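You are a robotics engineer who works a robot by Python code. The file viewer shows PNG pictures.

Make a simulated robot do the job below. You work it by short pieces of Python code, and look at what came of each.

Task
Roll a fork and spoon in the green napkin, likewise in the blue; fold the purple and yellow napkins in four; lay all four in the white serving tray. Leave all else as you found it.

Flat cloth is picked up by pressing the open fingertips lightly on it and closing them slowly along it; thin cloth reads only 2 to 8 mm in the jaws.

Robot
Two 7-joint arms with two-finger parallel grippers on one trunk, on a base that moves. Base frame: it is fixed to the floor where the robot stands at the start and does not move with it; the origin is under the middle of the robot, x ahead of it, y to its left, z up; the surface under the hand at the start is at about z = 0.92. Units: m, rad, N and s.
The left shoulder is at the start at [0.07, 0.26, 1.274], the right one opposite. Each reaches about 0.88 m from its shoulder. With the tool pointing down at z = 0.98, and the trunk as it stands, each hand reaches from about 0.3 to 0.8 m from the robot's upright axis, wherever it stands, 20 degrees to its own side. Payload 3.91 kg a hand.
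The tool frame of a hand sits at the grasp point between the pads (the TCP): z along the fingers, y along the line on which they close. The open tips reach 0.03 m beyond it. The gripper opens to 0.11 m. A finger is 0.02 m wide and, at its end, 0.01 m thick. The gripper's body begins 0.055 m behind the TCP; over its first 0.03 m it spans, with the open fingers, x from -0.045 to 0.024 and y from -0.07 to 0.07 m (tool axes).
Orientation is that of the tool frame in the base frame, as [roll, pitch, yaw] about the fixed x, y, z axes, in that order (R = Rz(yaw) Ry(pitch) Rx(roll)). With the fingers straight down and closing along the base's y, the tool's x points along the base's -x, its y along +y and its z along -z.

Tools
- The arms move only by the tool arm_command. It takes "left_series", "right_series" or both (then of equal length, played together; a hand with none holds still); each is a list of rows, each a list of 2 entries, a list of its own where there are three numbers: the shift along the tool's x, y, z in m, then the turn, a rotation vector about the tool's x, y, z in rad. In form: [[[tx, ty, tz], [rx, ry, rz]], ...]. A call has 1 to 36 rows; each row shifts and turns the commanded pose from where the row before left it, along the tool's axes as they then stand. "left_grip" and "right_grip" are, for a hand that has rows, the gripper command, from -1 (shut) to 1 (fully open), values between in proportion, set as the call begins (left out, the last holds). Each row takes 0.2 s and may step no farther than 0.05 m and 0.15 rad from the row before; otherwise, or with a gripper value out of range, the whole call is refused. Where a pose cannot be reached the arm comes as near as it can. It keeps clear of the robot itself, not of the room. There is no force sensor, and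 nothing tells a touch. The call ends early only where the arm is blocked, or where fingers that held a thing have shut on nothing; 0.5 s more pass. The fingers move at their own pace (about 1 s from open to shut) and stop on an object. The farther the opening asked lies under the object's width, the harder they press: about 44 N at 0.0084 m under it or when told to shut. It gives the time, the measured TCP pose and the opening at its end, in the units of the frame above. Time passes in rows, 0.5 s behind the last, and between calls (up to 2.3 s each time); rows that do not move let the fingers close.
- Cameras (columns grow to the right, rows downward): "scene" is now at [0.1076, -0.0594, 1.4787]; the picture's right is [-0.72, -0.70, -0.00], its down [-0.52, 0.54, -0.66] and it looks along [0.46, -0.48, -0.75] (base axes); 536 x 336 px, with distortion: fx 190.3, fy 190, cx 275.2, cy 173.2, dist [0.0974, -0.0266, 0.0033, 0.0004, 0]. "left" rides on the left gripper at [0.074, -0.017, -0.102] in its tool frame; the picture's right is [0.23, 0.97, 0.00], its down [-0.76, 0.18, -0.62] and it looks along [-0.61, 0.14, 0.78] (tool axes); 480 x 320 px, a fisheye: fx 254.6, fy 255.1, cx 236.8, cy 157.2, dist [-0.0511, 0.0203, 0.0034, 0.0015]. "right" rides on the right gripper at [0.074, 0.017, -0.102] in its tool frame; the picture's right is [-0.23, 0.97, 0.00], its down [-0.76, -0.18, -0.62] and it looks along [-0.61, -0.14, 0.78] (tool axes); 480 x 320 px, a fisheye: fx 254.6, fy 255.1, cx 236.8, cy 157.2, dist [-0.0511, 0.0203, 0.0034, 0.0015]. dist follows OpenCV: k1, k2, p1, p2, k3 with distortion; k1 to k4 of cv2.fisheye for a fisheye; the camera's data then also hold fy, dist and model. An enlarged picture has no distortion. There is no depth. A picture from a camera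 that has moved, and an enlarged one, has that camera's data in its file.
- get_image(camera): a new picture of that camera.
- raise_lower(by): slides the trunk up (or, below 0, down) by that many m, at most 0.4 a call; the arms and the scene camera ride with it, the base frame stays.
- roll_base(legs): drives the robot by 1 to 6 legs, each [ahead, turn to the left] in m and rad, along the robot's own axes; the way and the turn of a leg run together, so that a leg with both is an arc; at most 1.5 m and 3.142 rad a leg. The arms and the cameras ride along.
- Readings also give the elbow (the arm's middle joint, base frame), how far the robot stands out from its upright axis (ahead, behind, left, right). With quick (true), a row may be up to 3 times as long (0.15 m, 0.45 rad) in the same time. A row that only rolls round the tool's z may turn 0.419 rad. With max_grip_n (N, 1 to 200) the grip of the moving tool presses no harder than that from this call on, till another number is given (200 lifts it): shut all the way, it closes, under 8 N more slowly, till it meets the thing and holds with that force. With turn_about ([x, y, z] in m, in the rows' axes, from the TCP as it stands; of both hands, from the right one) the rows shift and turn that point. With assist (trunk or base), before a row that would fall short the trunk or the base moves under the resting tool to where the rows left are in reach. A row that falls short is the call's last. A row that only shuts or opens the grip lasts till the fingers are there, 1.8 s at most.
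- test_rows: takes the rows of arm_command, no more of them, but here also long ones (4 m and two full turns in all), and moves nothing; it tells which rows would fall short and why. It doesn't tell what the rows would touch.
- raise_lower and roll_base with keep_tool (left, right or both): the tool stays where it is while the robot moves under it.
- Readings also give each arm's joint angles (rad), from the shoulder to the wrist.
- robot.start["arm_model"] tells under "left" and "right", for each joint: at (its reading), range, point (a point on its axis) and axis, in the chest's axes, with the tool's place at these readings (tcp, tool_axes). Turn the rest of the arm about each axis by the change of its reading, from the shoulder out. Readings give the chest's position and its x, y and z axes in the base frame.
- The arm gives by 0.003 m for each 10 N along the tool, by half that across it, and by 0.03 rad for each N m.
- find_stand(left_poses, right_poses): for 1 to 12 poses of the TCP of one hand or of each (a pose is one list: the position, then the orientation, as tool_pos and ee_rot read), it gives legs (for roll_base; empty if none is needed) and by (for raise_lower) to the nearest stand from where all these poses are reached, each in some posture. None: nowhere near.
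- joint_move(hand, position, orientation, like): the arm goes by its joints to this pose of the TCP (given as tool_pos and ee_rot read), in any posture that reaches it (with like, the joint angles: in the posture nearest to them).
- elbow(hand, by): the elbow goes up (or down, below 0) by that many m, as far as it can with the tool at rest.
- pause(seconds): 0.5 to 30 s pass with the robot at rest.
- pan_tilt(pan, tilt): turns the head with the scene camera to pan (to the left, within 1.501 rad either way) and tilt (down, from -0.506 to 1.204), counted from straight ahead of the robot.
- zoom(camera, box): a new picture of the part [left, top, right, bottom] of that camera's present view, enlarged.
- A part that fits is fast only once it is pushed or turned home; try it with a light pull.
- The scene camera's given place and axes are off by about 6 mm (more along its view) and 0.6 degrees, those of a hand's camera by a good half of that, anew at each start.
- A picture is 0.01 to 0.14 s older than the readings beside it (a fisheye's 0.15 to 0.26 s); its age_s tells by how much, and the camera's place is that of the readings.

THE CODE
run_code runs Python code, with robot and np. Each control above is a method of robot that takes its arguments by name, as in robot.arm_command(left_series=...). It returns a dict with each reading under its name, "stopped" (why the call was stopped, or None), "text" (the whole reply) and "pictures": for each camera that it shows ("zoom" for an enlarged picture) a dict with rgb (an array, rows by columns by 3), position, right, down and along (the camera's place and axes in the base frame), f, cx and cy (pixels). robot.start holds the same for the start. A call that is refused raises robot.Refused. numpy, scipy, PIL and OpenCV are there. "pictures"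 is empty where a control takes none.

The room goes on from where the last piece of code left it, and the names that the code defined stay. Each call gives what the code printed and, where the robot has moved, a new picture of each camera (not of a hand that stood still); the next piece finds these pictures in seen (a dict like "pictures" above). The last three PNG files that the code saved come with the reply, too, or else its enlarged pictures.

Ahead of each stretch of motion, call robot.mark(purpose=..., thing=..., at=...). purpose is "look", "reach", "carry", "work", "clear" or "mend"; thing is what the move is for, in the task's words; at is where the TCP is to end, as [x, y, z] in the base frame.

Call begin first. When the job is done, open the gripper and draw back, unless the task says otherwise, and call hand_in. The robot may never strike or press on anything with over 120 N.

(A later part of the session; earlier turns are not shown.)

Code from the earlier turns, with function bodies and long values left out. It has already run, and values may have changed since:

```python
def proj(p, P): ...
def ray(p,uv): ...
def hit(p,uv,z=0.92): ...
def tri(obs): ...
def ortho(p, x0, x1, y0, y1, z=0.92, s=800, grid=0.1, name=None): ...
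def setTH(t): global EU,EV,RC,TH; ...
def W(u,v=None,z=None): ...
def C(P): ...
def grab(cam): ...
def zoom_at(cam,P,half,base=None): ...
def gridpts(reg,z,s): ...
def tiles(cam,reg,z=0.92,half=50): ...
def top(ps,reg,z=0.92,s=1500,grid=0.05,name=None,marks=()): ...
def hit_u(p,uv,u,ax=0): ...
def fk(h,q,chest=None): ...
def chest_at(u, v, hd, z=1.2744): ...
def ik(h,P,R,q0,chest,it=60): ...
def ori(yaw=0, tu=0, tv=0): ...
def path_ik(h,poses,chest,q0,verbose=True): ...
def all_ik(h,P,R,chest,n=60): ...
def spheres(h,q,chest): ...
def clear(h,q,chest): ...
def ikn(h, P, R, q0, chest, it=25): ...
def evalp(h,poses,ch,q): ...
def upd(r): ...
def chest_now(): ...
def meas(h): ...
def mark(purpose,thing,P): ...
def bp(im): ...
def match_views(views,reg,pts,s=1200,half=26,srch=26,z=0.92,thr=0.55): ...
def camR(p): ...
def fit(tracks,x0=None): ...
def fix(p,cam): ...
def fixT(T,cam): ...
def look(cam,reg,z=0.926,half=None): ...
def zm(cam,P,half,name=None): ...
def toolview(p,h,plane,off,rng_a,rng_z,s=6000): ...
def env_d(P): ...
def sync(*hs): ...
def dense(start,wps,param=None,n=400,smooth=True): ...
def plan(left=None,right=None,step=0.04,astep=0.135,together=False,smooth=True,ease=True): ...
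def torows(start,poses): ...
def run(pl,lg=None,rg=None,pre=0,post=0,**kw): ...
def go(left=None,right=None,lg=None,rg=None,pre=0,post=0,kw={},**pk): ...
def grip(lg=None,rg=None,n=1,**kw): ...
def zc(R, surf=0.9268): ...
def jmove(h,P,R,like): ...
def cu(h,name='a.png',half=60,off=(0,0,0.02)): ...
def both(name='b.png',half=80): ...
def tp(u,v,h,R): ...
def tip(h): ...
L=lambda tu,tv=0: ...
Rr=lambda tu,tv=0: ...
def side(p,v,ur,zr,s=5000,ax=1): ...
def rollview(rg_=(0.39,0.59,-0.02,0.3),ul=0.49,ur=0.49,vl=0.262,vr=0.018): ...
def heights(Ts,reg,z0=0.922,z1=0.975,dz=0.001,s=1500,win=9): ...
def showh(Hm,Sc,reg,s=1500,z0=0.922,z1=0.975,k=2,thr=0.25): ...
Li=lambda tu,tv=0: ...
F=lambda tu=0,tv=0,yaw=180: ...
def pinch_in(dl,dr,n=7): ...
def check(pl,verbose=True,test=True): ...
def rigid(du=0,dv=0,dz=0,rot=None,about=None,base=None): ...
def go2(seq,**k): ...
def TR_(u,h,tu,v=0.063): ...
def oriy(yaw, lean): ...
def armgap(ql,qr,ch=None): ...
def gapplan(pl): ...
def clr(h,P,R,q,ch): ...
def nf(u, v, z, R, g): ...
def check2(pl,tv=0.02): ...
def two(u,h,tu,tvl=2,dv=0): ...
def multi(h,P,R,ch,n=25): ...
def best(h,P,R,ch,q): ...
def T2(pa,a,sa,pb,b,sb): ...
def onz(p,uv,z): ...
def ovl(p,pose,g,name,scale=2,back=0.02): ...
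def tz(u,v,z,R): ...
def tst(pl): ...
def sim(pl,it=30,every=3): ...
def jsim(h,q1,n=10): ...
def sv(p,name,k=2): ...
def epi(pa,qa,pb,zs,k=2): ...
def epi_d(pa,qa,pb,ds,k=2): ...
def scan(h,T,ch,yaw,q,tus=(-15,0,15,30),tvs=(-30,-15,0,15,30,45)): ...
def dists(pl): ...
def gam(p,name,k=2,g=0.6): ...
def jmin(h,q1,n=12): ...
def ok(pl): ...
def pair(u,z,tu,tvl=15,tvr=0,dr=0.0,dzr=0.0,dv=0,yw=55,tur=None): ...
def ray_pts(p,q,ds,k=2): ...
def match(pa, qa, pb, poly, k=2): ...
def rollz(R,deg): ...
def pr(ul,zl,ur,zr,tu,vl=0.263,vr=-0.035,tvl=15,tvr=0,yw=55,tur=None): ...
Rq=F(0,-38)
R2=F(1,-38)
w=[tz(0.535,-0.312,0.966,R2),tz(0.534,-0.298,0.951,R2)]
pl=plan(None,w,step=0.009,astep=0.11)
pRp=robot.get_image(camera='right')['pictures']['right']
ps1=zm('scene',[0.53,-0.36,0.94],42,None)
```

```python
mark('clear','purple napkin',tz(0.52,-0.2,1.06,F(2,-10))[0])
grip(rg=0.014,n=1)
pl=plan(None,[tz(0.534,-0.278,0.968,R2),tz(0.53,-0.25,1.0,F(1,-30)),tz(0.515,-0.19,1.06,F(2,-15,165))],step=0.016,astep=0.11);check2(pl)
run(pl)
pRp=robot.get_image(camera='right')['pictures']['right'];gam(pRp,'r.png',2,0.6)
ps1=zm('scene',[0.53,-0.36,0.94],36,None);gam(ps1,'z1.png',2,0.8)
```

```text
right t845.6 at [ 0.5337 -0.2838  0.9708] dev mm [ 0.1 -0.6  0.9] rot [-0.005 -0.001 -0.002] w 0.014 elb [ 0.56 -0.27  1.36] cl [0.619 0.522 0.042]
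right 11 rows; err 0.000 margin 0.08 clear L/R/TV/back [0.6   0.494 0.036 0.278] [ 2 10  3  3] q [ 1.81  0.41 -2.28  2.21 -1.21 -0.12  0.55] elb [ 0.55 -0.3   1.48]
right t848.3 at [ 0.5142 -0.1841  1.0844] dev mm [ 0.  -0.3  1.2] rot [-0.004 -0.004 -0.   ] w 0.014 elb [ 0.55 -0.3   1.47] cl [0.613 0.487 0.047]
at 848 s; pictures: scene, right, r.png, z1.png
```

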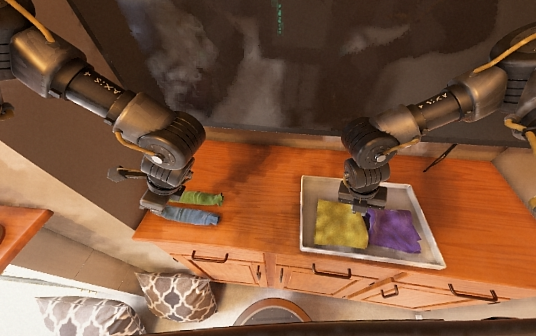

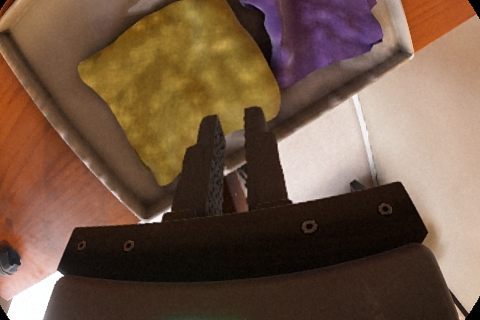

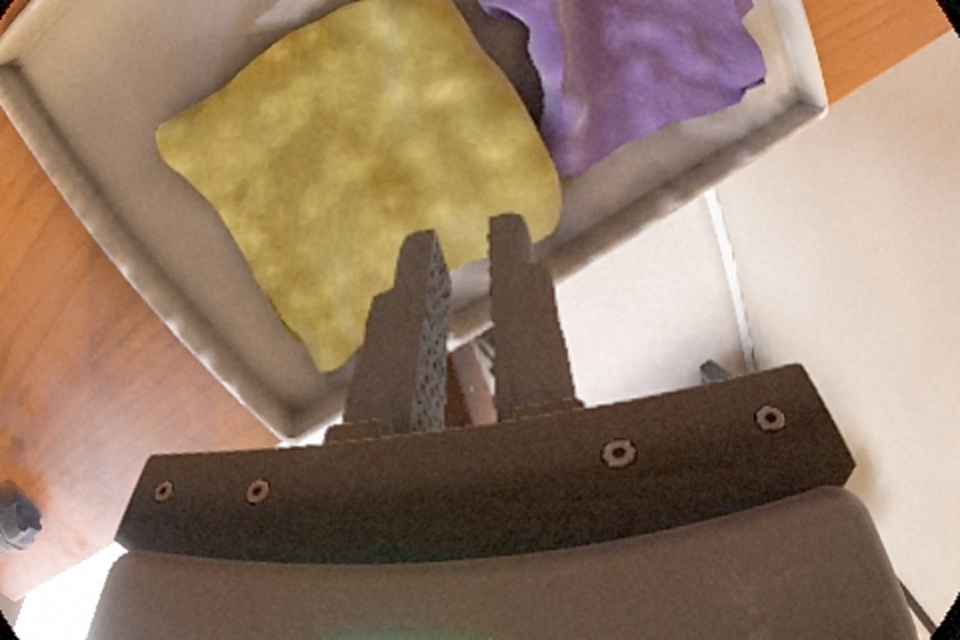

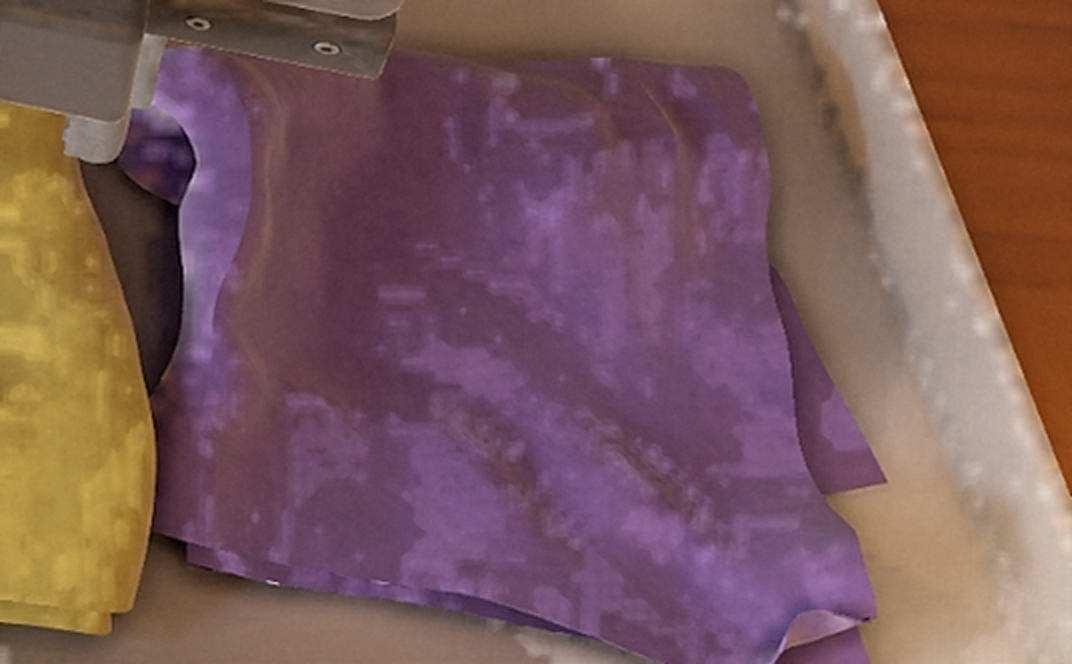

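```python
ch=chest_now()
for u in (0.645,0.692):
  for vl in (-0.09,-0.13):
    for tu,tvl,tvr in ((22,-12,0),(28,-15,0),(28,-25,10),(35,-15,5)):
        Pl,Rl=tp(u,vl,0.02,L(tu,tvl));Pr,Rr_=tp(u,vl-0.2315,0.02,Rr(tu,tvr))
        ql,e1,m1,p1=ikn('left',Pl,Rl,np.array([1.4,0,-2,1.4,-1,-0.3,1.8]),ch,it=70)
        qr,e2,m2,p2=ikn('right',Pr,Rr_,np.array([1.5,0.7,-2,1.7,-1,-0.3,1.4]),ch,it=70)
        print(u,vl,(tu,tvl,tvr),'L e%.3f m%.2f tv%.3f'%(e1,m1,clear('left',ql,ch)[2]),'R e%.3f m%.2f tv%.3f'%(e2,m2,clear('right',qr,ch)[2]),'gap %.3f'%armgap(ql,qr,ch),np.round(ql,2))
wr=[tz(0.50,0.0,1.08,ori(130,4,5)),tz(0.49,0.17,1.05,ori(100,5,18)),tp(0.49,0.262,0.065,Rr(5,22))]
wl=[tz(0.475,0.43,1.11,L(6,32))]
pl=plan(wl,wr,step=0.035,astep=0.12);tst(pl);sim(pl,every=4);gapplan(pl)
```

```text
0.645 -0.09 (22, -12, 0) L e0.000 m0.06 tv0.056 R e0.000 m0.68 tv0.061 gap 0.158 [ 1.03 -0.34 -1.43  0.82 -0.9  -0.7   0.6 ]
0.645 -0.09 (28, -15, 0) L e0.000 m0.15 tv0.081 R e0.000 m0.68 tv0.086 gap 0.161 [ 0.99 -0.25 -1.48  1.   -0.76 -0.78  0.58]
0.645 -0.09 (28, -25, 10) L e0.000 m0.25 tv0.090 R e0.000 m0.71 tv0.099 gap 0.190 [ 1.02 -0.15 -1.58  1.11 -0.6  -0.6   0.63]
0.645 -0.09 (35, -15, 5) L e0.000 m0.20 tv0.114 R e0.000 m0.64 tv0.126 gap 0.167 [ 0.94 -0.21 -1.52  1.11 -0.56 -0.9   0.47]
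0.645 -0.13 (22, -12, 0) L e0.046 m0.01 tv0.066 R e0.000 m0.73 tv0.067 gap 0.189 [ 0.9  -0.39 -1.15  0.68 -0.72 -0.9   0.19]
0.645 -0.13 (28, -15, 0) L e0.000 m0.04 tv0.091 R e0.000 m0.71 tv0.093 gap 0.161 [ 0.91 -0.36 -1.35  0.85 -0.65 -0.84  0.35]
0.645 -0.13 (28, -25, 10) L e0.000 m0.14 tv0.093 R e0.000 m0.76 tv0.102 gap 0.190 [ 0.97 -0.26 -1.52  0.97 -0.58 -0.61  0.53]
0.645 -0.13 (35, -15, 5) L e0.000 m0.09 tv0.123 R e0.000 m0.69 tv0.127 gap 0.167 [ 0.88 -0.32 -1.45  0.97 -0.46 -0.92  0.29]
0.692 -0.09 (22, -12, 0) L e0.041 m0.01 tv0.031 R e0.000 m0.68 tv0.020 gap 0.187 [ 0.99 -0.39 -1.11  0.5  -0.7  -0.76  0.08]
0.692 -0.09 (28, -15, 0) L e0.000 m0.06 tv0.051 R e0.000 m0.81 tv0.045 gap 0.161 [ 1.01 -0.34 -1.39  0.71 -0.67 -0.66  0.36]
0.692 -0.09 (28, -25, 10) L e0.000 m0.16 tv0.056 R e0.000 m0.87 tv0.056 gap 0.190 [ 1.05 -0.24 -1.57  0.84 -0.58 -0.43  0.54]
0.692 -0.09 (35, -15, 5) L e0.000 m0.12 tv0.082 R e0.000 m0.79 tv0.083 gap 0.167 [ 0.96 -0.28 -1.47  0.87 -0.51 -0.76  0.33]
0.692 -0.13 (22, -12, 0) L e0.129 m0.01 tv0.025 R e0.000 m0.72 tv0.025 gap 0.254 [ 1.03 -0.39 -1.21  0.38 -0.71 -0.69  0.18]
0.692 -0.13 (28, -15, 0) L e0.065 m0.01 tv0.069 R e0.000 m0.86 tv0.051 gap 0.211 [ 0.9  -0.39 -1.11  0.56 -0.46 -0.79 -0.07]
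0.692 -0.13 (28, -25, 10) L e0.000 m0.03 tv0.060 R e0.000 m0.89 tv0.061 gap 0.190 [ 1.01 -0.37 -1.47  0.64 -0.56 -0.44  0.39]
0.692 -0.13 (35, -15, 5) L e0.016 m0.01 tv0.092 R e0.000 m0.84 tv0.088 gap 0.179 [ 0.89 -0.39 -1.33  0.69 -0.38 -0.78  0.08]
15 every row is in reach
l 0 0.000 0.17 [ 1.98  0.2  -2.4   2.24 -1.29 -0.02  1.7 ] elb [0.45 0.4  1.54] wr [0.45 0.28 1.3 ] [0.08 1.06 0.15]
l 4 0.000 0.15 [ 1.97  0.23 -2.41  2.23 -1.3  -0.07  1.68] elb [0.44 0.41 1.54] wr [0.45 0.29 1.3 ] [0.07 1.07 0.15]
l 8 0.000 0.14 [ 1.96  0.26 -2.42  2.21 -1.31 -0.12  1.65] elb [0.44 0.42 1.53] wr [0.45 0.3  1.3 ] [0.06 1.08 0.15]
l 12 0.000 0.14 [ 1.94  0.28 -2.43  2.19 -1.32 -0.17  1.63] elb [0.44 0.43 1.53] wr [0.45 0.31 1.29] [0.05 1.09 0.14]
l 14 0.000 0.13 [ 1.94  0.3  -2.43  2.18 -1.33 -0.19  1.62] elb [0.44 0.44 1.53] wr [0.45 0.32 1.29] [0.04 1.09 0.14]
r 0 0.000 0.28 [ 1.82  0.39 -2.27  2.21 -1.18 -0.11  0.62] elb [ 0.55 -0.29  1.48] wr [ 0.51 -0.12  1.27] [0.61 0.5  0.05]
r 4 0.000 0.34 [ 1.82  0.26 -2.12  2.18 -1.05 -0.1   1.14] elb [ 0.56 -0.24  1.49] wr [ 0.49 -0.05  1.29] [0.53 0.55 0.04]
r 8 0.000 0.47 [ 1.71  0.07 -1.99  2.   -0.98 -0.19  1.59] elb [ 0.56 -0.16  1.45] wr [0.48 0.05 1.28] [0.43 0.61 0.04]
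r 12 0.000 0.28 [ 1.46 -0.12 -1.87  1.62 -0.98 -0.31  1.75] elb [ 0.54 -0.09  1.36] wr [0.47 0.15 1.22] [0.32 0.63 0.06]
r 14 0.000 0.22 [ 1.31 -0.19 -1.79  1.42 -0.98 -0.37  1.65] elb [ 0.52 -0.07  1.31] wr [0.47 0.18 1.19] [0.28 0.63 0.08]
arm gap min 0.043 at row 13, end 0.044
at 848 s; pictures: scene
```

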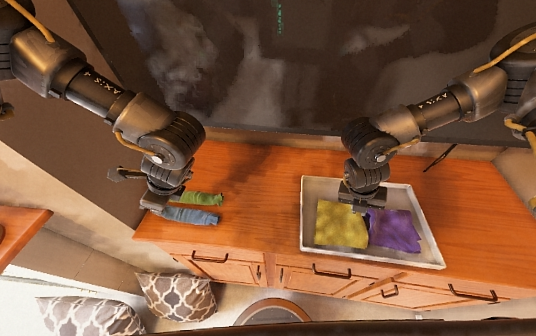

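```python
mark('reach','blue napkin roll',tp(0.49,0.29,0.006,Rr(5,22))[0])
pl=plan(None,[tz(0.503,-0.06,1.08,ori(140,4,0))],step=0.035,astep=0.12);check2(pl)
run(pl)
ps1=zm('scene',[0.54,-0.35,0.94],36,None);gam(ps1,'z1.png',2,0.8)
ps0=zm('scene',[0.56,-0.25,0.94],60,None);gam(ps0,'z0.png',2,0.8)
```

```text
right 6 rows; err 0.000 margin 0.24 clear L/R/TV/back [0.544 0.494 0.042 0.284] [5 0 5 5] q [ 1.82  0.28 -2.12  2.22 -1.08 -0.15  1.13] elb [ 0.56 -0.25  1.49]
right t849.9 at [ 0.502  -0.0607  1.1051] dev mm [ 0.7 -0.7  1.2] rot [-0.     0.002 -0.004] w 0.014 elb [ 0.56 -0.26  1.47] cl [0.544 0.534 0.041]
at 850 s; pictures: scene, right, z1.png, z0.png
```

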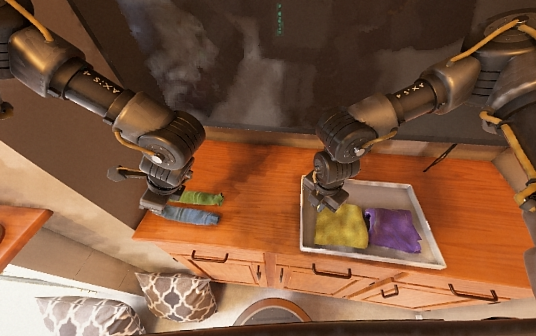

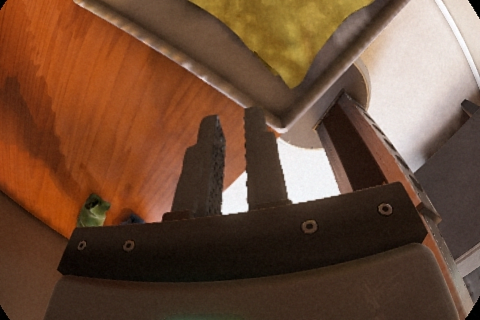

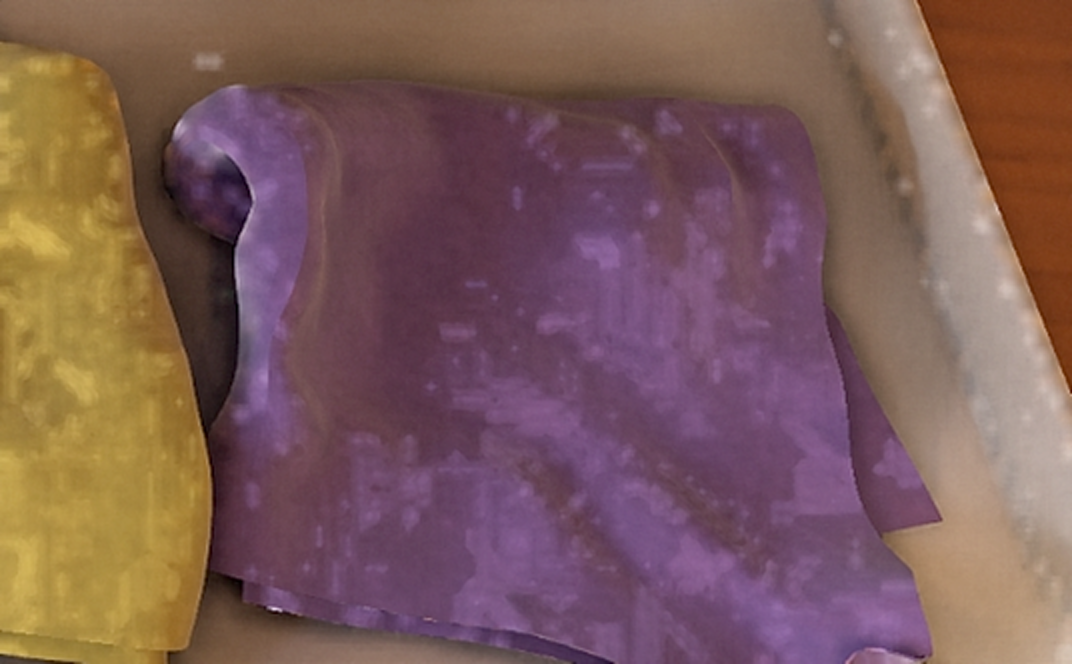

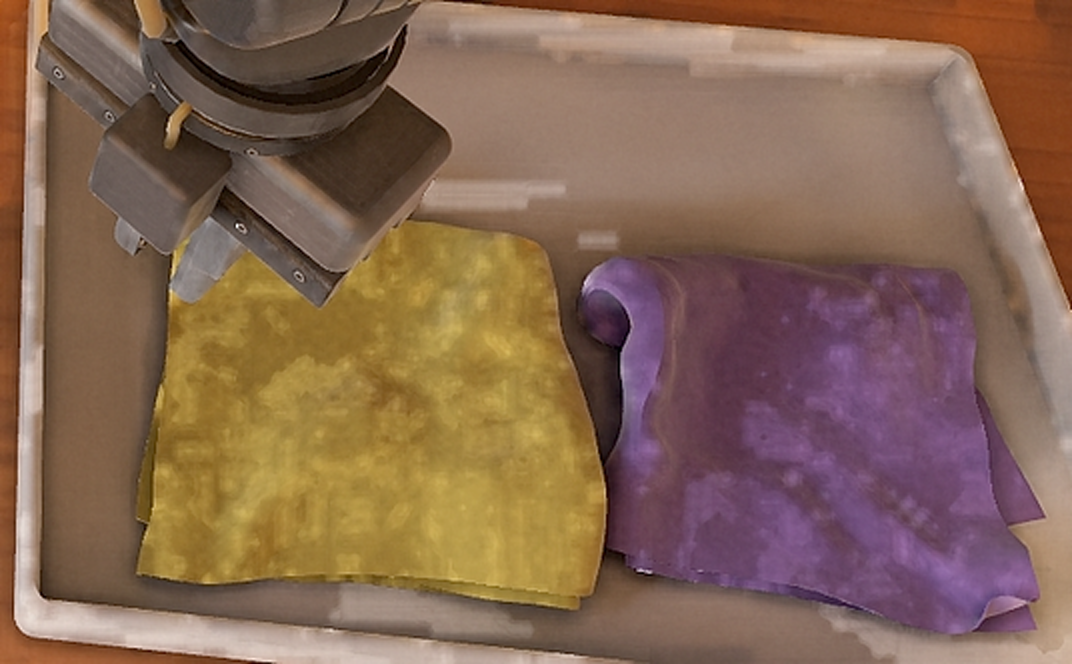

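```python
for q,z in [((237,300),0.965),((252,195),0.968),((215,145),0.965),((178,125),0.955),((167,170),0.94),((235,243),0.932),((240,88),0.96),((215,430),0.945),((213,568),0.935),((400,82),0.945),((790,110),0.94),((942,520),0.932),((930,650),0.94),((135,210),0.945),((190,370),0.945)]: print(q,np.round(onz(ps1,np.array(q)/2,z),3))
for q,z in [((25,635),0.957),((965,45),0.957),((430,3),0.957),((45,597),0.932),((935,95),0.932),((700,75),0.932),((520,235),0.945),((420,220),0.94)]: print('tray',q,np.round(onz(ps0,np.array(q)/2,z),3))
```

```text
(237, 300) [ 0.531 -0.262  0.965]
(252, 195) [ 0.558 -0.27   0.968]
(215, 145) [ 0.572 -0.265  0.965]
(178, 125) [ 0.583 -0.261  0.955]
(167, 170) [ 0.578 -0.263  0.94 ]
(235, 243) [ 0.563 -0.28   0.932]
(240, 88) [ 0.592 -0.276  0.96 ]
(215, 430) [ 0.506 -0.26   0.945]
(213, 568) [ 0.476 -0.258  0.935]
(400, 82) [ 0.608 -0.326  0.945]
(790, 110) [ 0.614 -0.428  0.94 ]
(942, 520) [ 0.509 -0.437  0.932]
(930, 650) [ 0.473 -0.418  0.94 ]
(135, 210) [ 0.563 -0.25   0.945]
(190, 370) [ 0.521 -0.257  0.945]
tray (25, 635) [ 0.408 -0.028  0.957]
tray (965, 45) [ 0.727 -0.457  0.957]
tray (430, 3) [ 0.722 -0.211  0.957]
tray (45, 597) [ 0.431 -0.038  0.932]
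tray (935, 95) [ 0.715 -0.453  0.932]
tray (700, 75) [ 0.713 -0.344  0.932]
tray (520, 235) [ 0.607 -0.24   0.945]
tray (420, 220) [ 0.613 -0.199  0.94 ]
at 850 s; pictures: none, as the robot has not moved
```

```python
Rq=F(0,-36)
pl=plan(None,[tz(0.53,-0.18,1.045,F(2,-22,168)),tz(0.545,-0.25,1.0,Rq)],step=0.025,astep=0.12);check2(pl)
mark('mend','purple napkin',tz(0.547,-0.288,0.951,Rq)[0])
run(pl,rg=0.036)
pRp=zm('right',[0.547,-0.28,0.955],100,None)
ps1=zm('scene',[0.54,-0.29,0.95],30,None)
Pg=tz(0.546,-0.289,0.951,Rq)
ovl(pRp,Pg,0.036,'r.png');ovl(ps1,Pg,0.036,'z1.png')
```

```text
right 10 rows; err 0.000 margin 0.12 clear L/R/TV/back [0.552 0.534 0.034 0.273] [0 1 9 9] q [ 1.63  0.23 -2.45  1.86 -1.34 -0.06  0.19] elb [ 0.57 -0.23  1.41]
right t852.4 at [ 0.5455 -0.237   1.0216] dev mm [ 0.5 -1.1  2.2] rot [-0.003  0.002 -0.003] w 0.036 elb [ 0.57 -0.23  1.41] cl [0.58  0.557 0.035]
at 852 s; pictures: scene, right, r.png, z1.png
```

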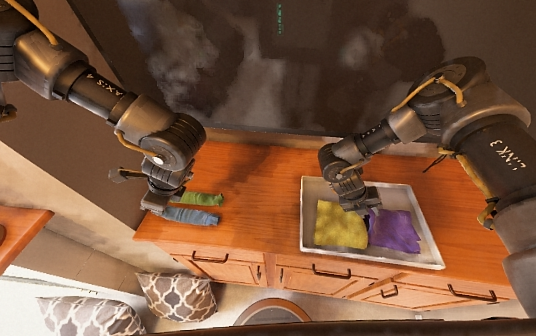

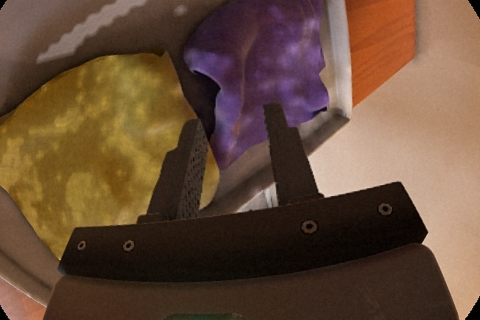

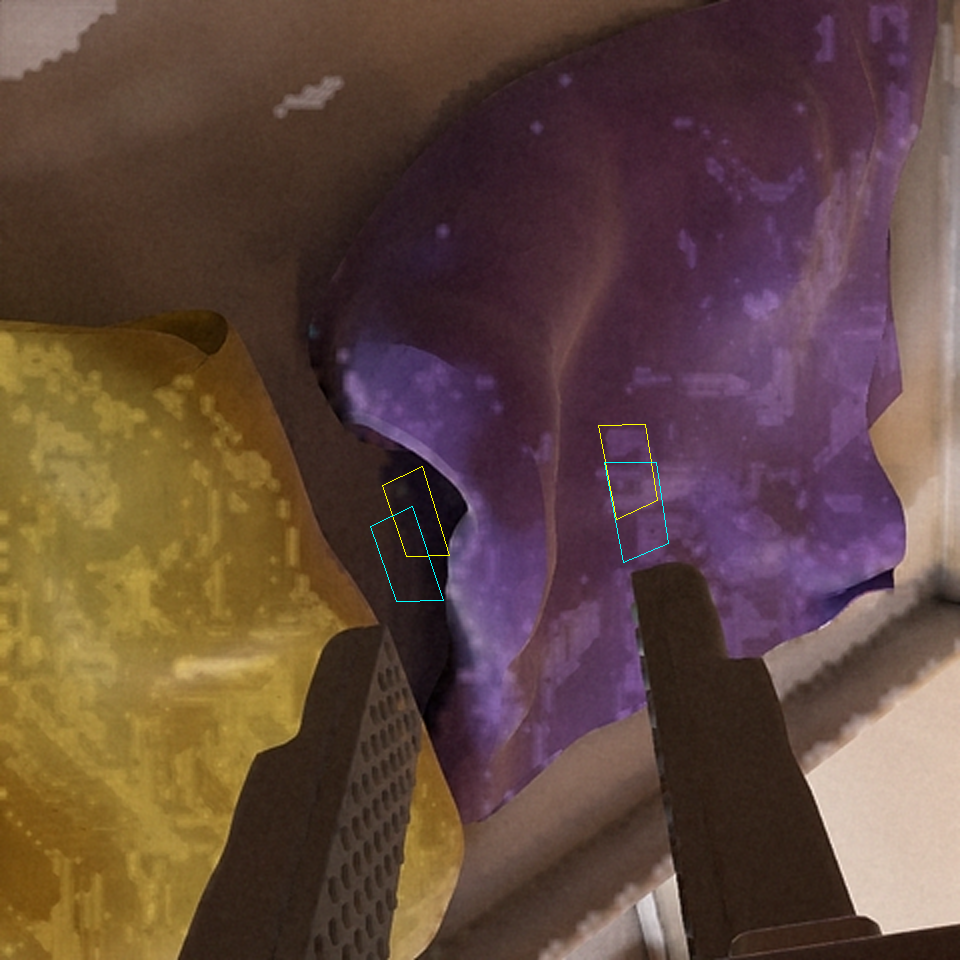

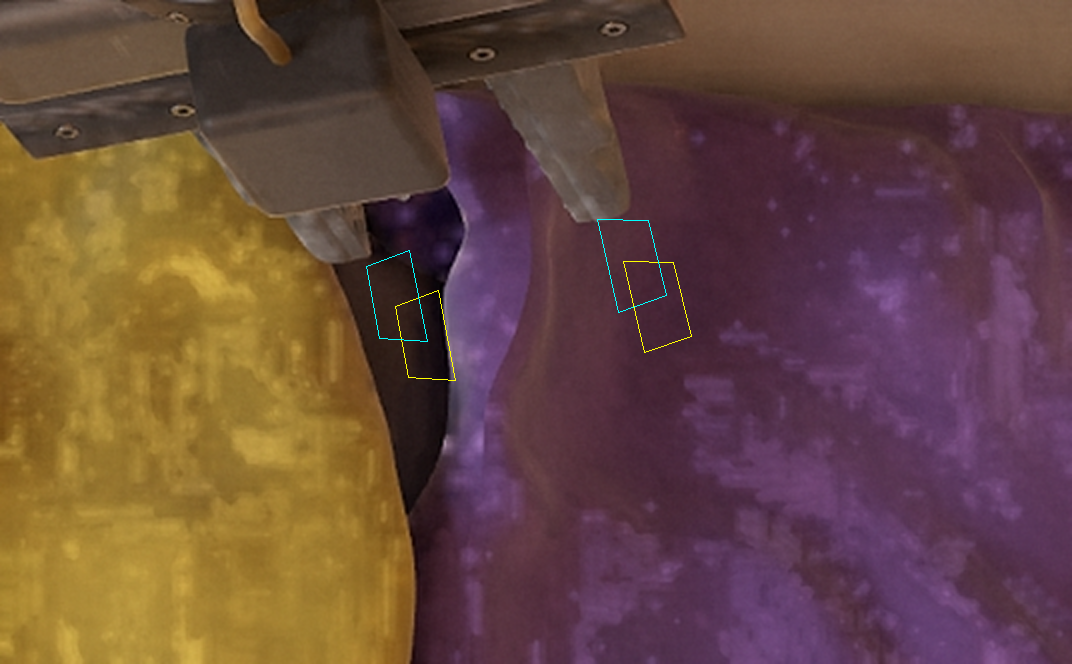

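```python
pl=plan(None,[tz(0.546,-0.275,0.972,Rq),tz(0.546,-0.29,0.9525,Rq),tz(0.546,-0.304,0.951,Rq)],step=0.009,astep=0.11);print(ok(pl))
run(pl,rg=0.042)
pRp=zm('right',[0.547,-0.29,0.955],90,None);gam(pRp,'r0.png',1,0.6)
grip(rg=0.0,n=1,max_grip_n=7)
grip(rg=0.0,n=1,max_grip_n=22)
pRp=zm('right',[0.547,-0.29,0.955],110,None);gam(pRp,'r.png',2,0.6)
ps1=zm('scene',[0.54,-0.34,0.95],36,None);gam(ps1,'z1.png',2,0.8)
```

```text
(True, 'every row is in reach')
right t855.1 at [ 0.5464 -0.2905  0.9721] dev mm [ 0.4 -0.6  1.7] rot [-0.002  0.    -0.003] w 0.042 elb [ 0.56 -0.27  1.38] cl [0.635 0.519 0.04 ]
right t857.6 at [ 0.5466 -0.2908  0.9721] dev mm [ 0.6 -0.9  1.7] rot [-0.003  0.002 -0.005] w 0.0031 elb [ 0.56 -0.27  1.38] cl [0.635 0.518 0.04 ]
right t857.9 at [ 0.5467 -0.2909  0.9721] dev mm [ 0.7 -1.1  1.7] rot [-0.003  0.002 -0.003] w 0.0027 elb [ 0.56 -0.27  1.38] cl [0.635 0.518 0.04 ]
at 858 s; pictures: scene, right, r0.png, r.png, z1.png
```

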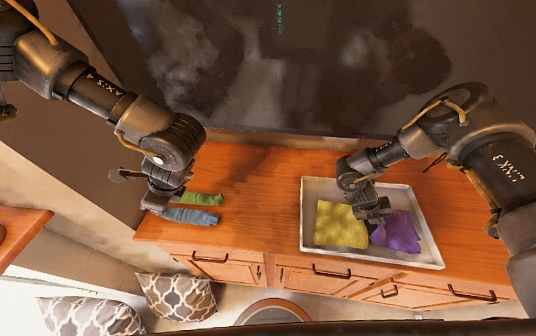

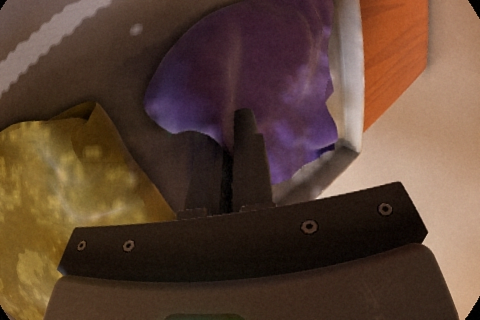

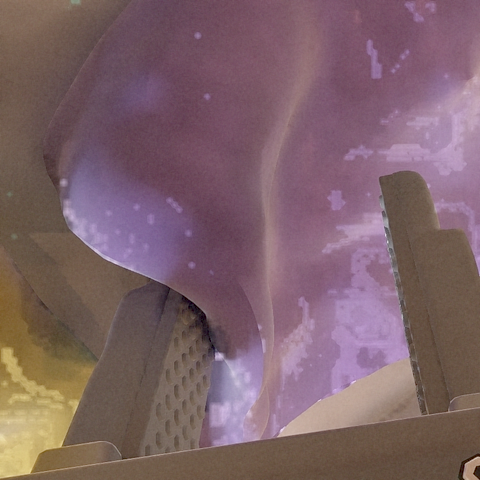

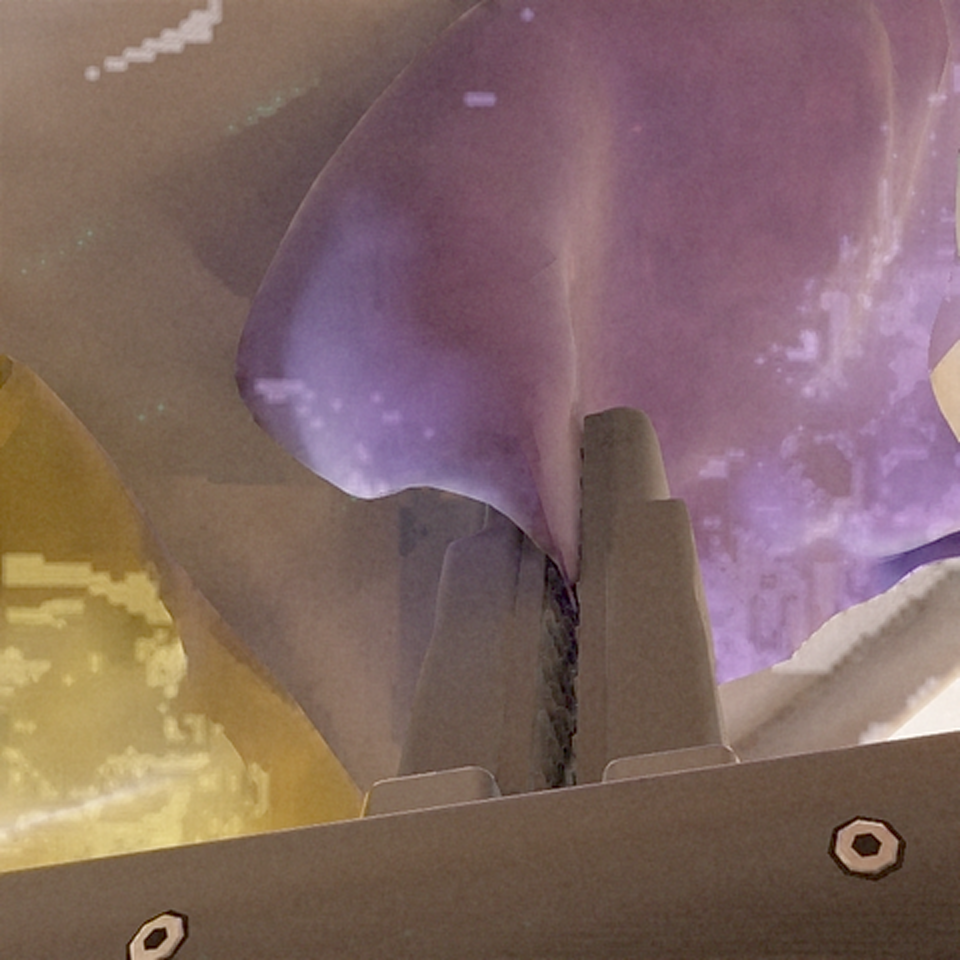

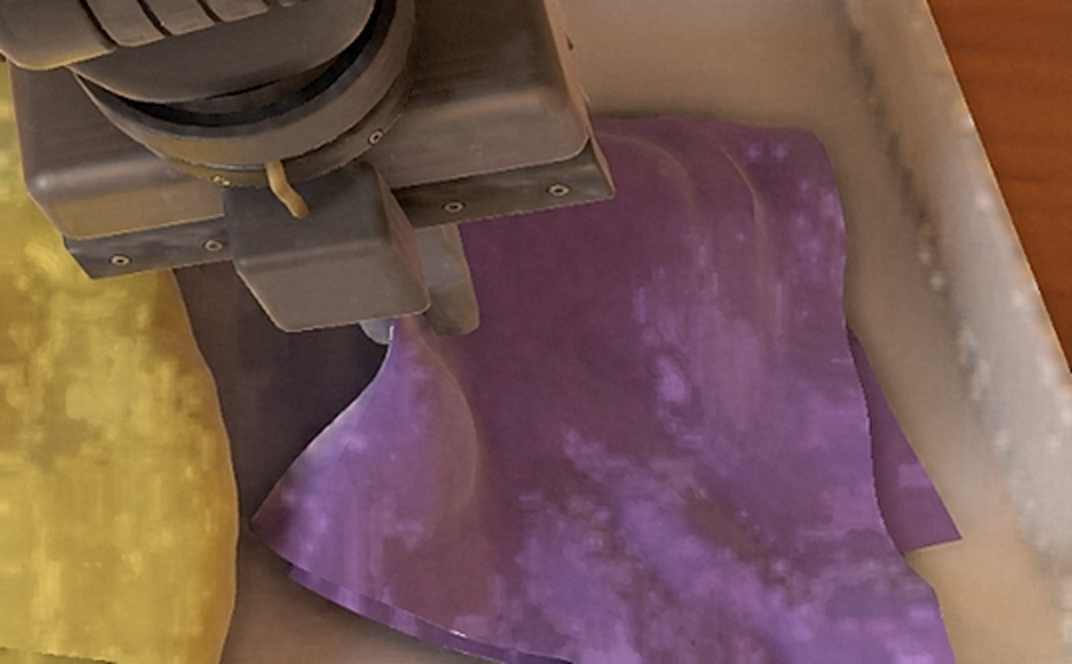

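```python
pl=plan(None,[tz(0.543,-0.31,0.985,F(1,-28)),tz(0.538,-0.325,1.02,F(2,-15))],step=0.012,astep=0.09);check2(pl)
run(pl)
pRp=robot.get_image(camera='right')['pictures']['right'];gam(pRp,'r.png',2,0.6)
ps1=zm('scene',[0.53,-0.35,0.97],36,None);gam(ps1,'z1.png',2,0.8)
```

```text
right 8 rows; err 0.000 margin 0.13 clear L/R/TV/back [0.641 0.35  0.043 0.273] [0 7 0 0] q [ 1.7   0.83 -2.28  2.08 -1.24 -0.3  -0.2 ] elb [ 0.5  -0.44  1.43]
right t860.0 at [ 0.5376 -0.3182  1.0453] dev mm [0.4 0.6 2.1] rot [-0.004  0.002 -0.005] w 0.0029 elb [ 0.5  -0.43  1.44] cl [0.754 0.356 0.069]
at 860 s; pictures: scene, right, r.png, z1.png
```

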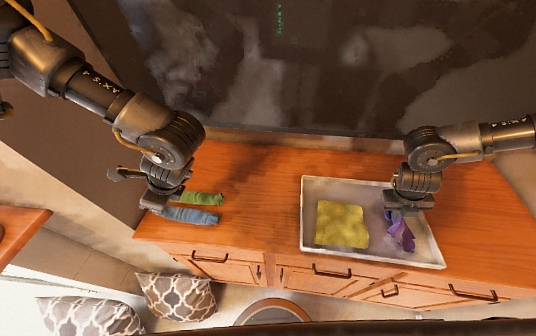

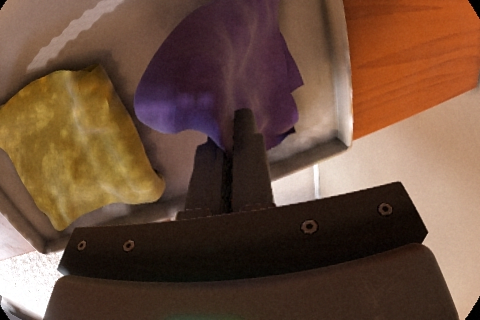

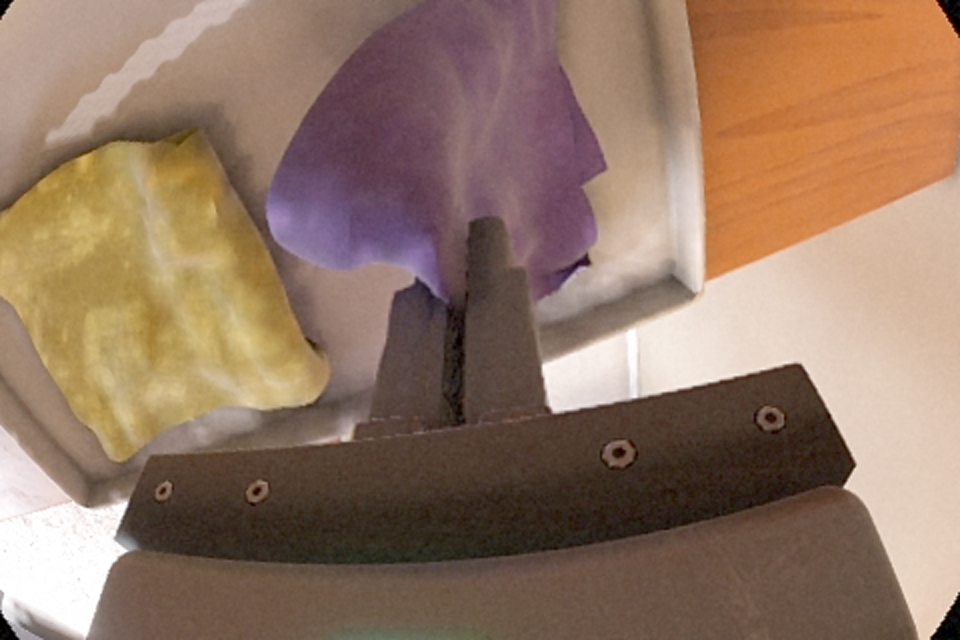

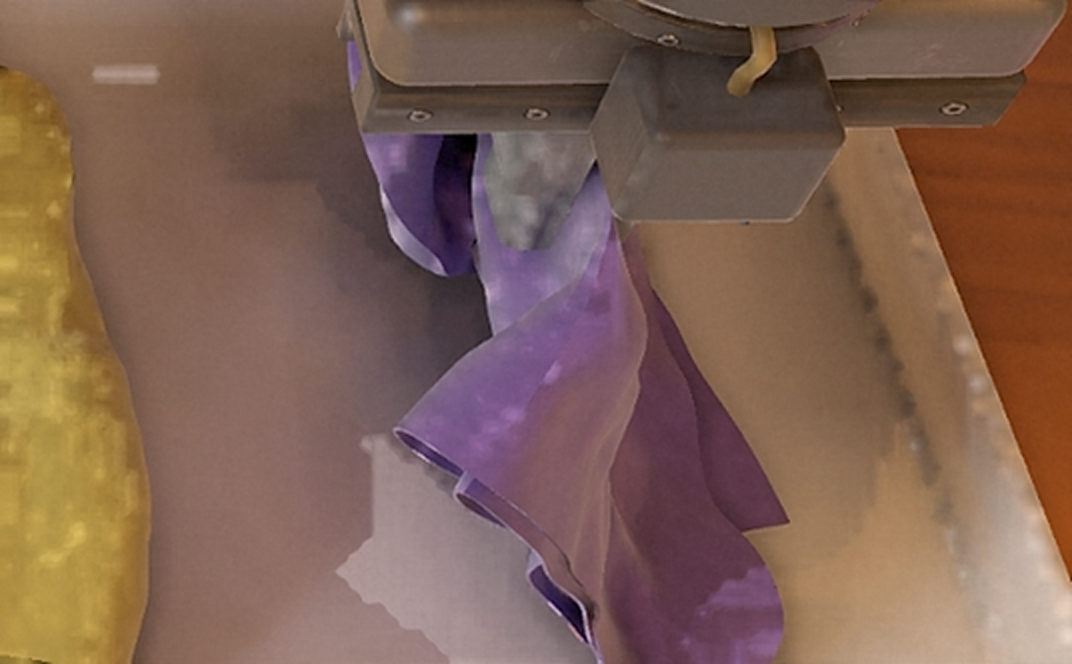

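```python
wA=[tp(0.535,-0.325,0.135,F(2,-3))]
wB=[tp(0.533,-0.30,0.185,F(2,8)),tp(0.532,-0.22,0.18,F(2,20)),tp(0.532,-0.22,0.165,F(2,25)),tp(0.532,-0.28,0.143,F(2,33)),tp(0.532,-0.34,0.108,F(3,40)),tp(0.532,-0.39,0.065,F(3,45)),tp(0.532,-0.418,0.03,F(3,47))]
pl=plan(None,wA+wB,step=0.018,astep=0.09)
tst(pl);sim(pl,every=3)
```

```text
27 every row is in reach
r 0 0.000 0.22 [ 1.72  0.89 -2.24  2.1  -1.25 -0.28 -0.23] elb [ 0.48 -0.46  1.43] wr [ 0.53 -0.28  1.24] [0.75 0.33 0.07]
r 3 0.000 0.25 [ 1.84  1.11 -2.14  2.17 -1.22 -0.11 -0.41] elb [ 0.42 -0.52  1.45] wr [ 0.53 -0.32  1.29] [0.75 0.27 0.05]
r 6 0.000 0.30 [ 1.88  1.18 -2.05  2.21 -1.17  0.02 -0.42] elb [ 0.4  -0.53  1.45] wr [ 0.53 -0.33  1.32] [0.75 0.26 0.05]
r 9 0.000 0.28 [ 1.78  1.13 -1.97  2.23 -1.06  0.01 -0.35] elb [ 0.42 -0.52  1.44] wr [ 0.52 -0.29  1.31] [0.74 0.27 0.05]
r 12 0.000 0.37 [ 1.51  1.27 -1.8   2.14 -0.91  0.07 -0.58] elb [ 0.38 -0.55  1.4 ] wr [ 0.52 -0.34  1.27] [0.75 0.24 0.05]
r 15 0.000 0.50 [ 1.34  1.39 -1.69  2.02 -0.85  0.22 -0.81] elb [ 0.34 -0.57  1.39] wr [ 0.52 -0.4   1.25] [0.75 0.23 0.06]
r 18 0.000 0.66 [ 1.15  1.45 -1.61  1.85 -0.76  0.38 -1.  ] elb [ 0.31 -0.58  1.38] wr [ 0.52 -0.46  1.21] [0.75 0.23 0.08]
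r 21 0.000 0.78 [ 0.99  1.44 -1.56  1.66 -0.69  0.56 -1.16] elb [ 0.31 -0.58  1.37] wr [ 0.52 -0.51  1.17] [0.75 0.23 0.11]
r 24 0.000 0.82 [ 0.88  1.38 -1.56  1.43 -0.64  0.74 -1.28] elb [ 0.32 -0.57  1.35] wr [ 0.52 -0.56  1.13] [0.75 0.23 0.12]
r 26 0.000 0.84 [ 0.84  1.33 -1.58  1.3  -0.62  0.82 -1.34] elb [ 0.33 -0.56  1.33] wr [ 0.52 -0.57  1.1 ] [0.75 0.24 0.12]
at 860 s; pictures: scene
```

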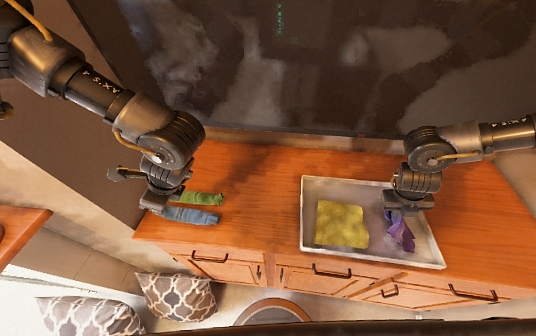

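```python
go(None,wA,step=0.012,astep=0.09)
pRp=robot.get_image(camera='right')['pictures']['right'];gam(pRp,'r.png',2,0.6)
ps1=zm('scene',[0.52,-0.335,0.99],32,None);gam(ps1,'z1.png',2,0.8)
```

```text
right t861.5 at [ 0.5339 -0.3241  1.0888] dev mm [-0.3 -0.3  2.6] rot [ 0.002 -0.002 -0.001] w 0.0029 elb [ 0.44 -0.51  1.45] cl [0.755 0.285 0.05 ]
at 862 s; pictures: scene, right, r.png, z1.png
```

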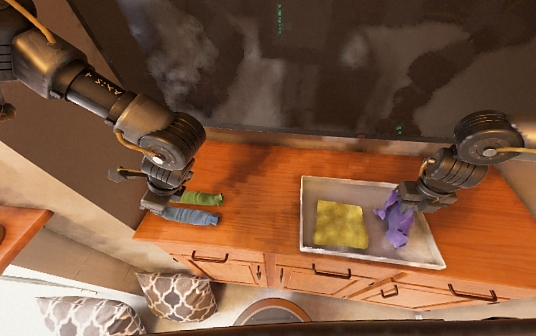

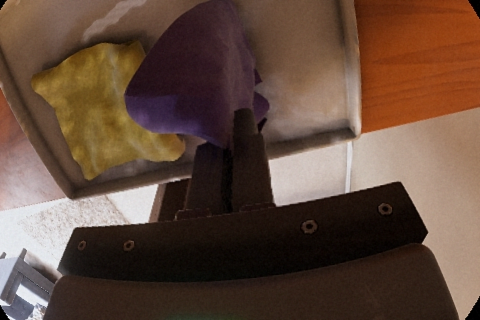

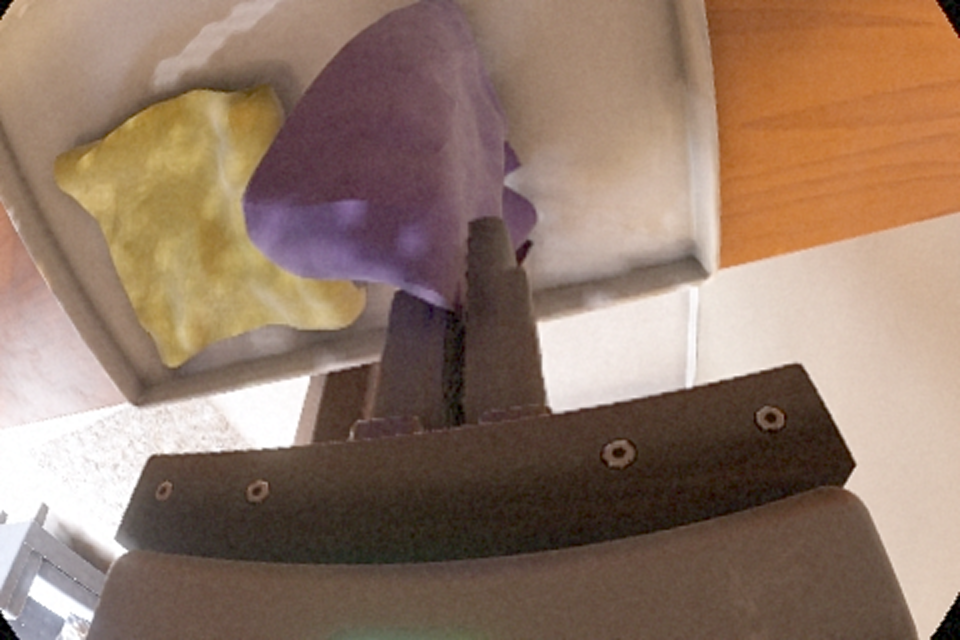

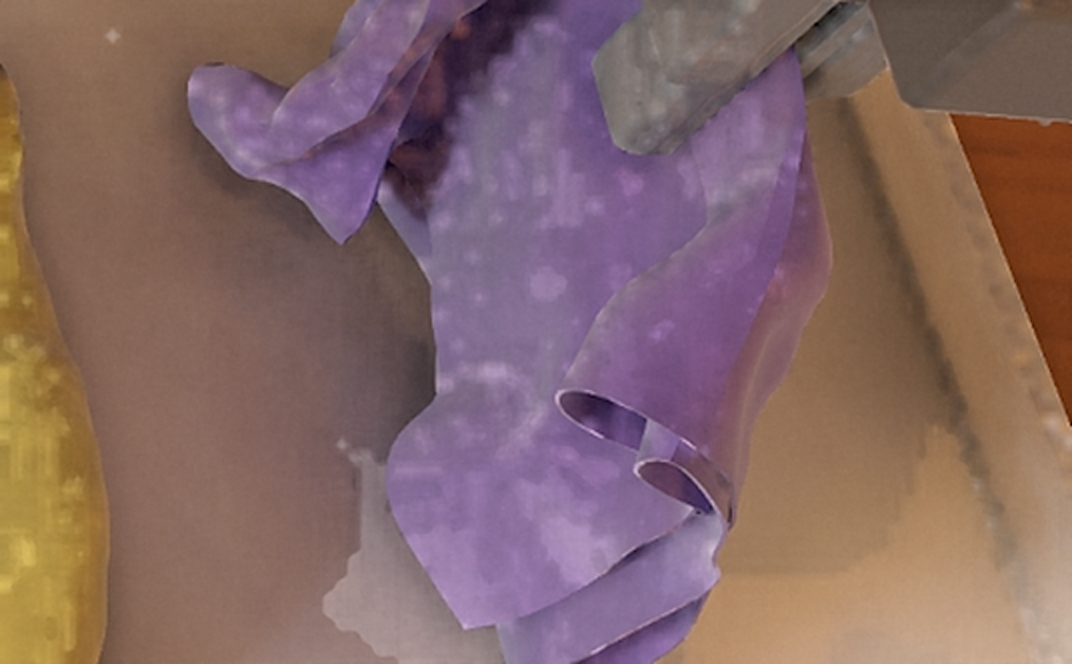

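```python
pl=plan(None,wB[:2],step=0.018,astep=0.09);check2(pl)
run(pl)
upd(robot.pause(seconds=1))
pRp=robot.get_image(camera='right')['pictures']['right'];gam(pRp,'r.png',2,0.6)
ps1=zm('scene',[0.52,-0.21,1.03],40,None);gam(ps1,'z1.png',2,0.8)
```

```text
right 9 rows; err 0.000 margin 0.25 clear L/R/TV/back [0.736 0.257 0.046 0.288] [8 4 1 0] q [ 1.76  1.14 -1.99  2.23 -0.99  0.01 -0.37] elb [ 0.42 -0.52  1.44]
right t864.6 at [ 0.5313 -0.2288  1.1317] dev mm [ 0.2 -0.6  2. ] rot [-0.001 -0.004 -0.001] w 0.0029 elb [ 0.42 -0.52  1.45] cl [0.737 0.27  0.049]
at 866 s; pictures: scene, right, r.png, z1.png
```

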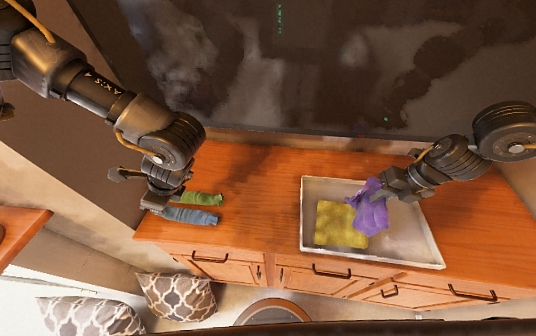

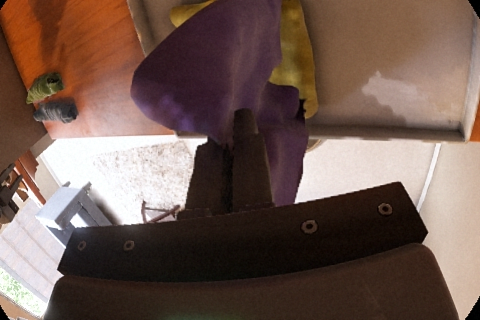

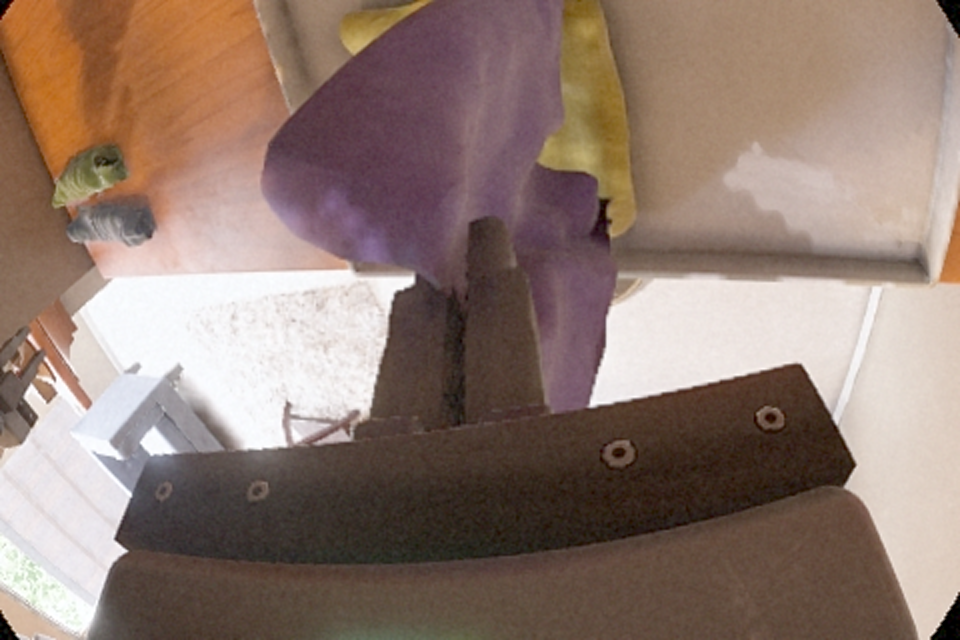

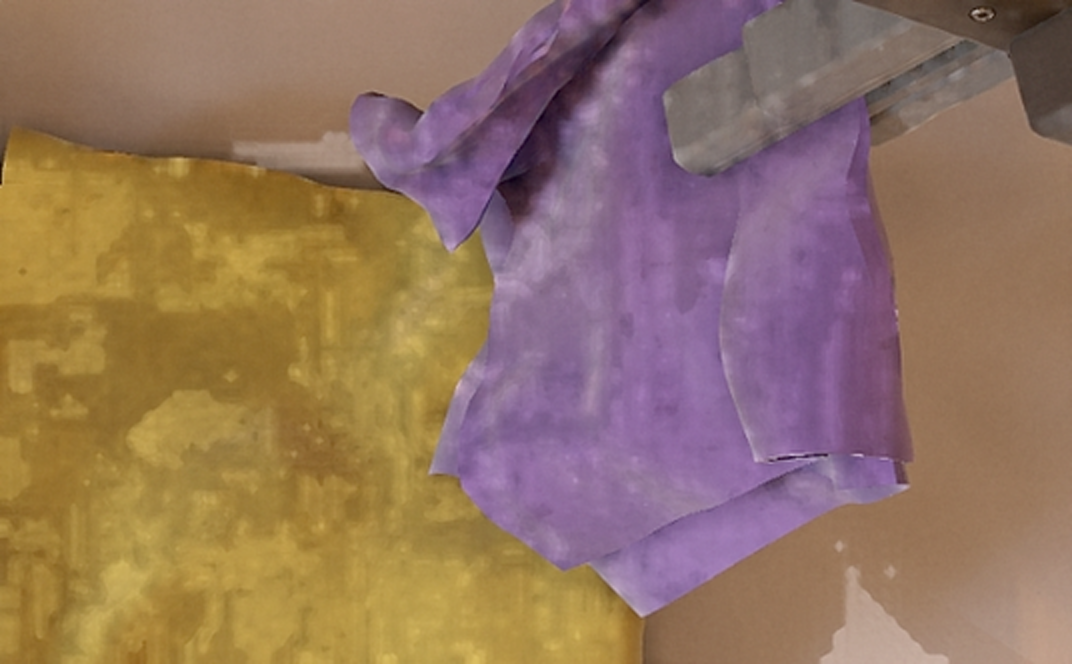

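```python
w=[tp(0.532,-0.225,0.165,F(2,28)),tp(0.532,-0.28,0.14,F(2,38)),tp(0.532,-0.335,0.105,F(3,46)),tp(0.532,-0.378,0.07,F(3,50))]
pl=plan(None,w,step=0.014,astep=0.08);check2(pl)
run(pl)
pRp=robot.get_image(camera='right')['pictures']['right'];gam(pRp,'r.png',2,0.6)
ps1=zm('scene',[0.53,-0.33,0.96],40,None);gam(ps1,'z1.png',2,0.8)
```

```text
right 17 rows; err 0.000 margin 0.30 clear L/R/TV/back [0.741 0.229 0.048 0.29 ] [0 9 0 6] q [ 1.1   1.39 -1.84  1.51 -0.48  0.78 -1.16] elb [ 0.32 -0.57  1.36]
right t869.4 at [ 0.5305 -0.398   1.0148] dev mm [-0.4 -1.6  2.2] rot [-0.003 -0.005 -0.001] w 0.0029 elb [ 0.33 -0.57  1.38] cl [0.755 0.231 0.121]
at 870 s; pictures: scene, right, r.png, z1.png
```

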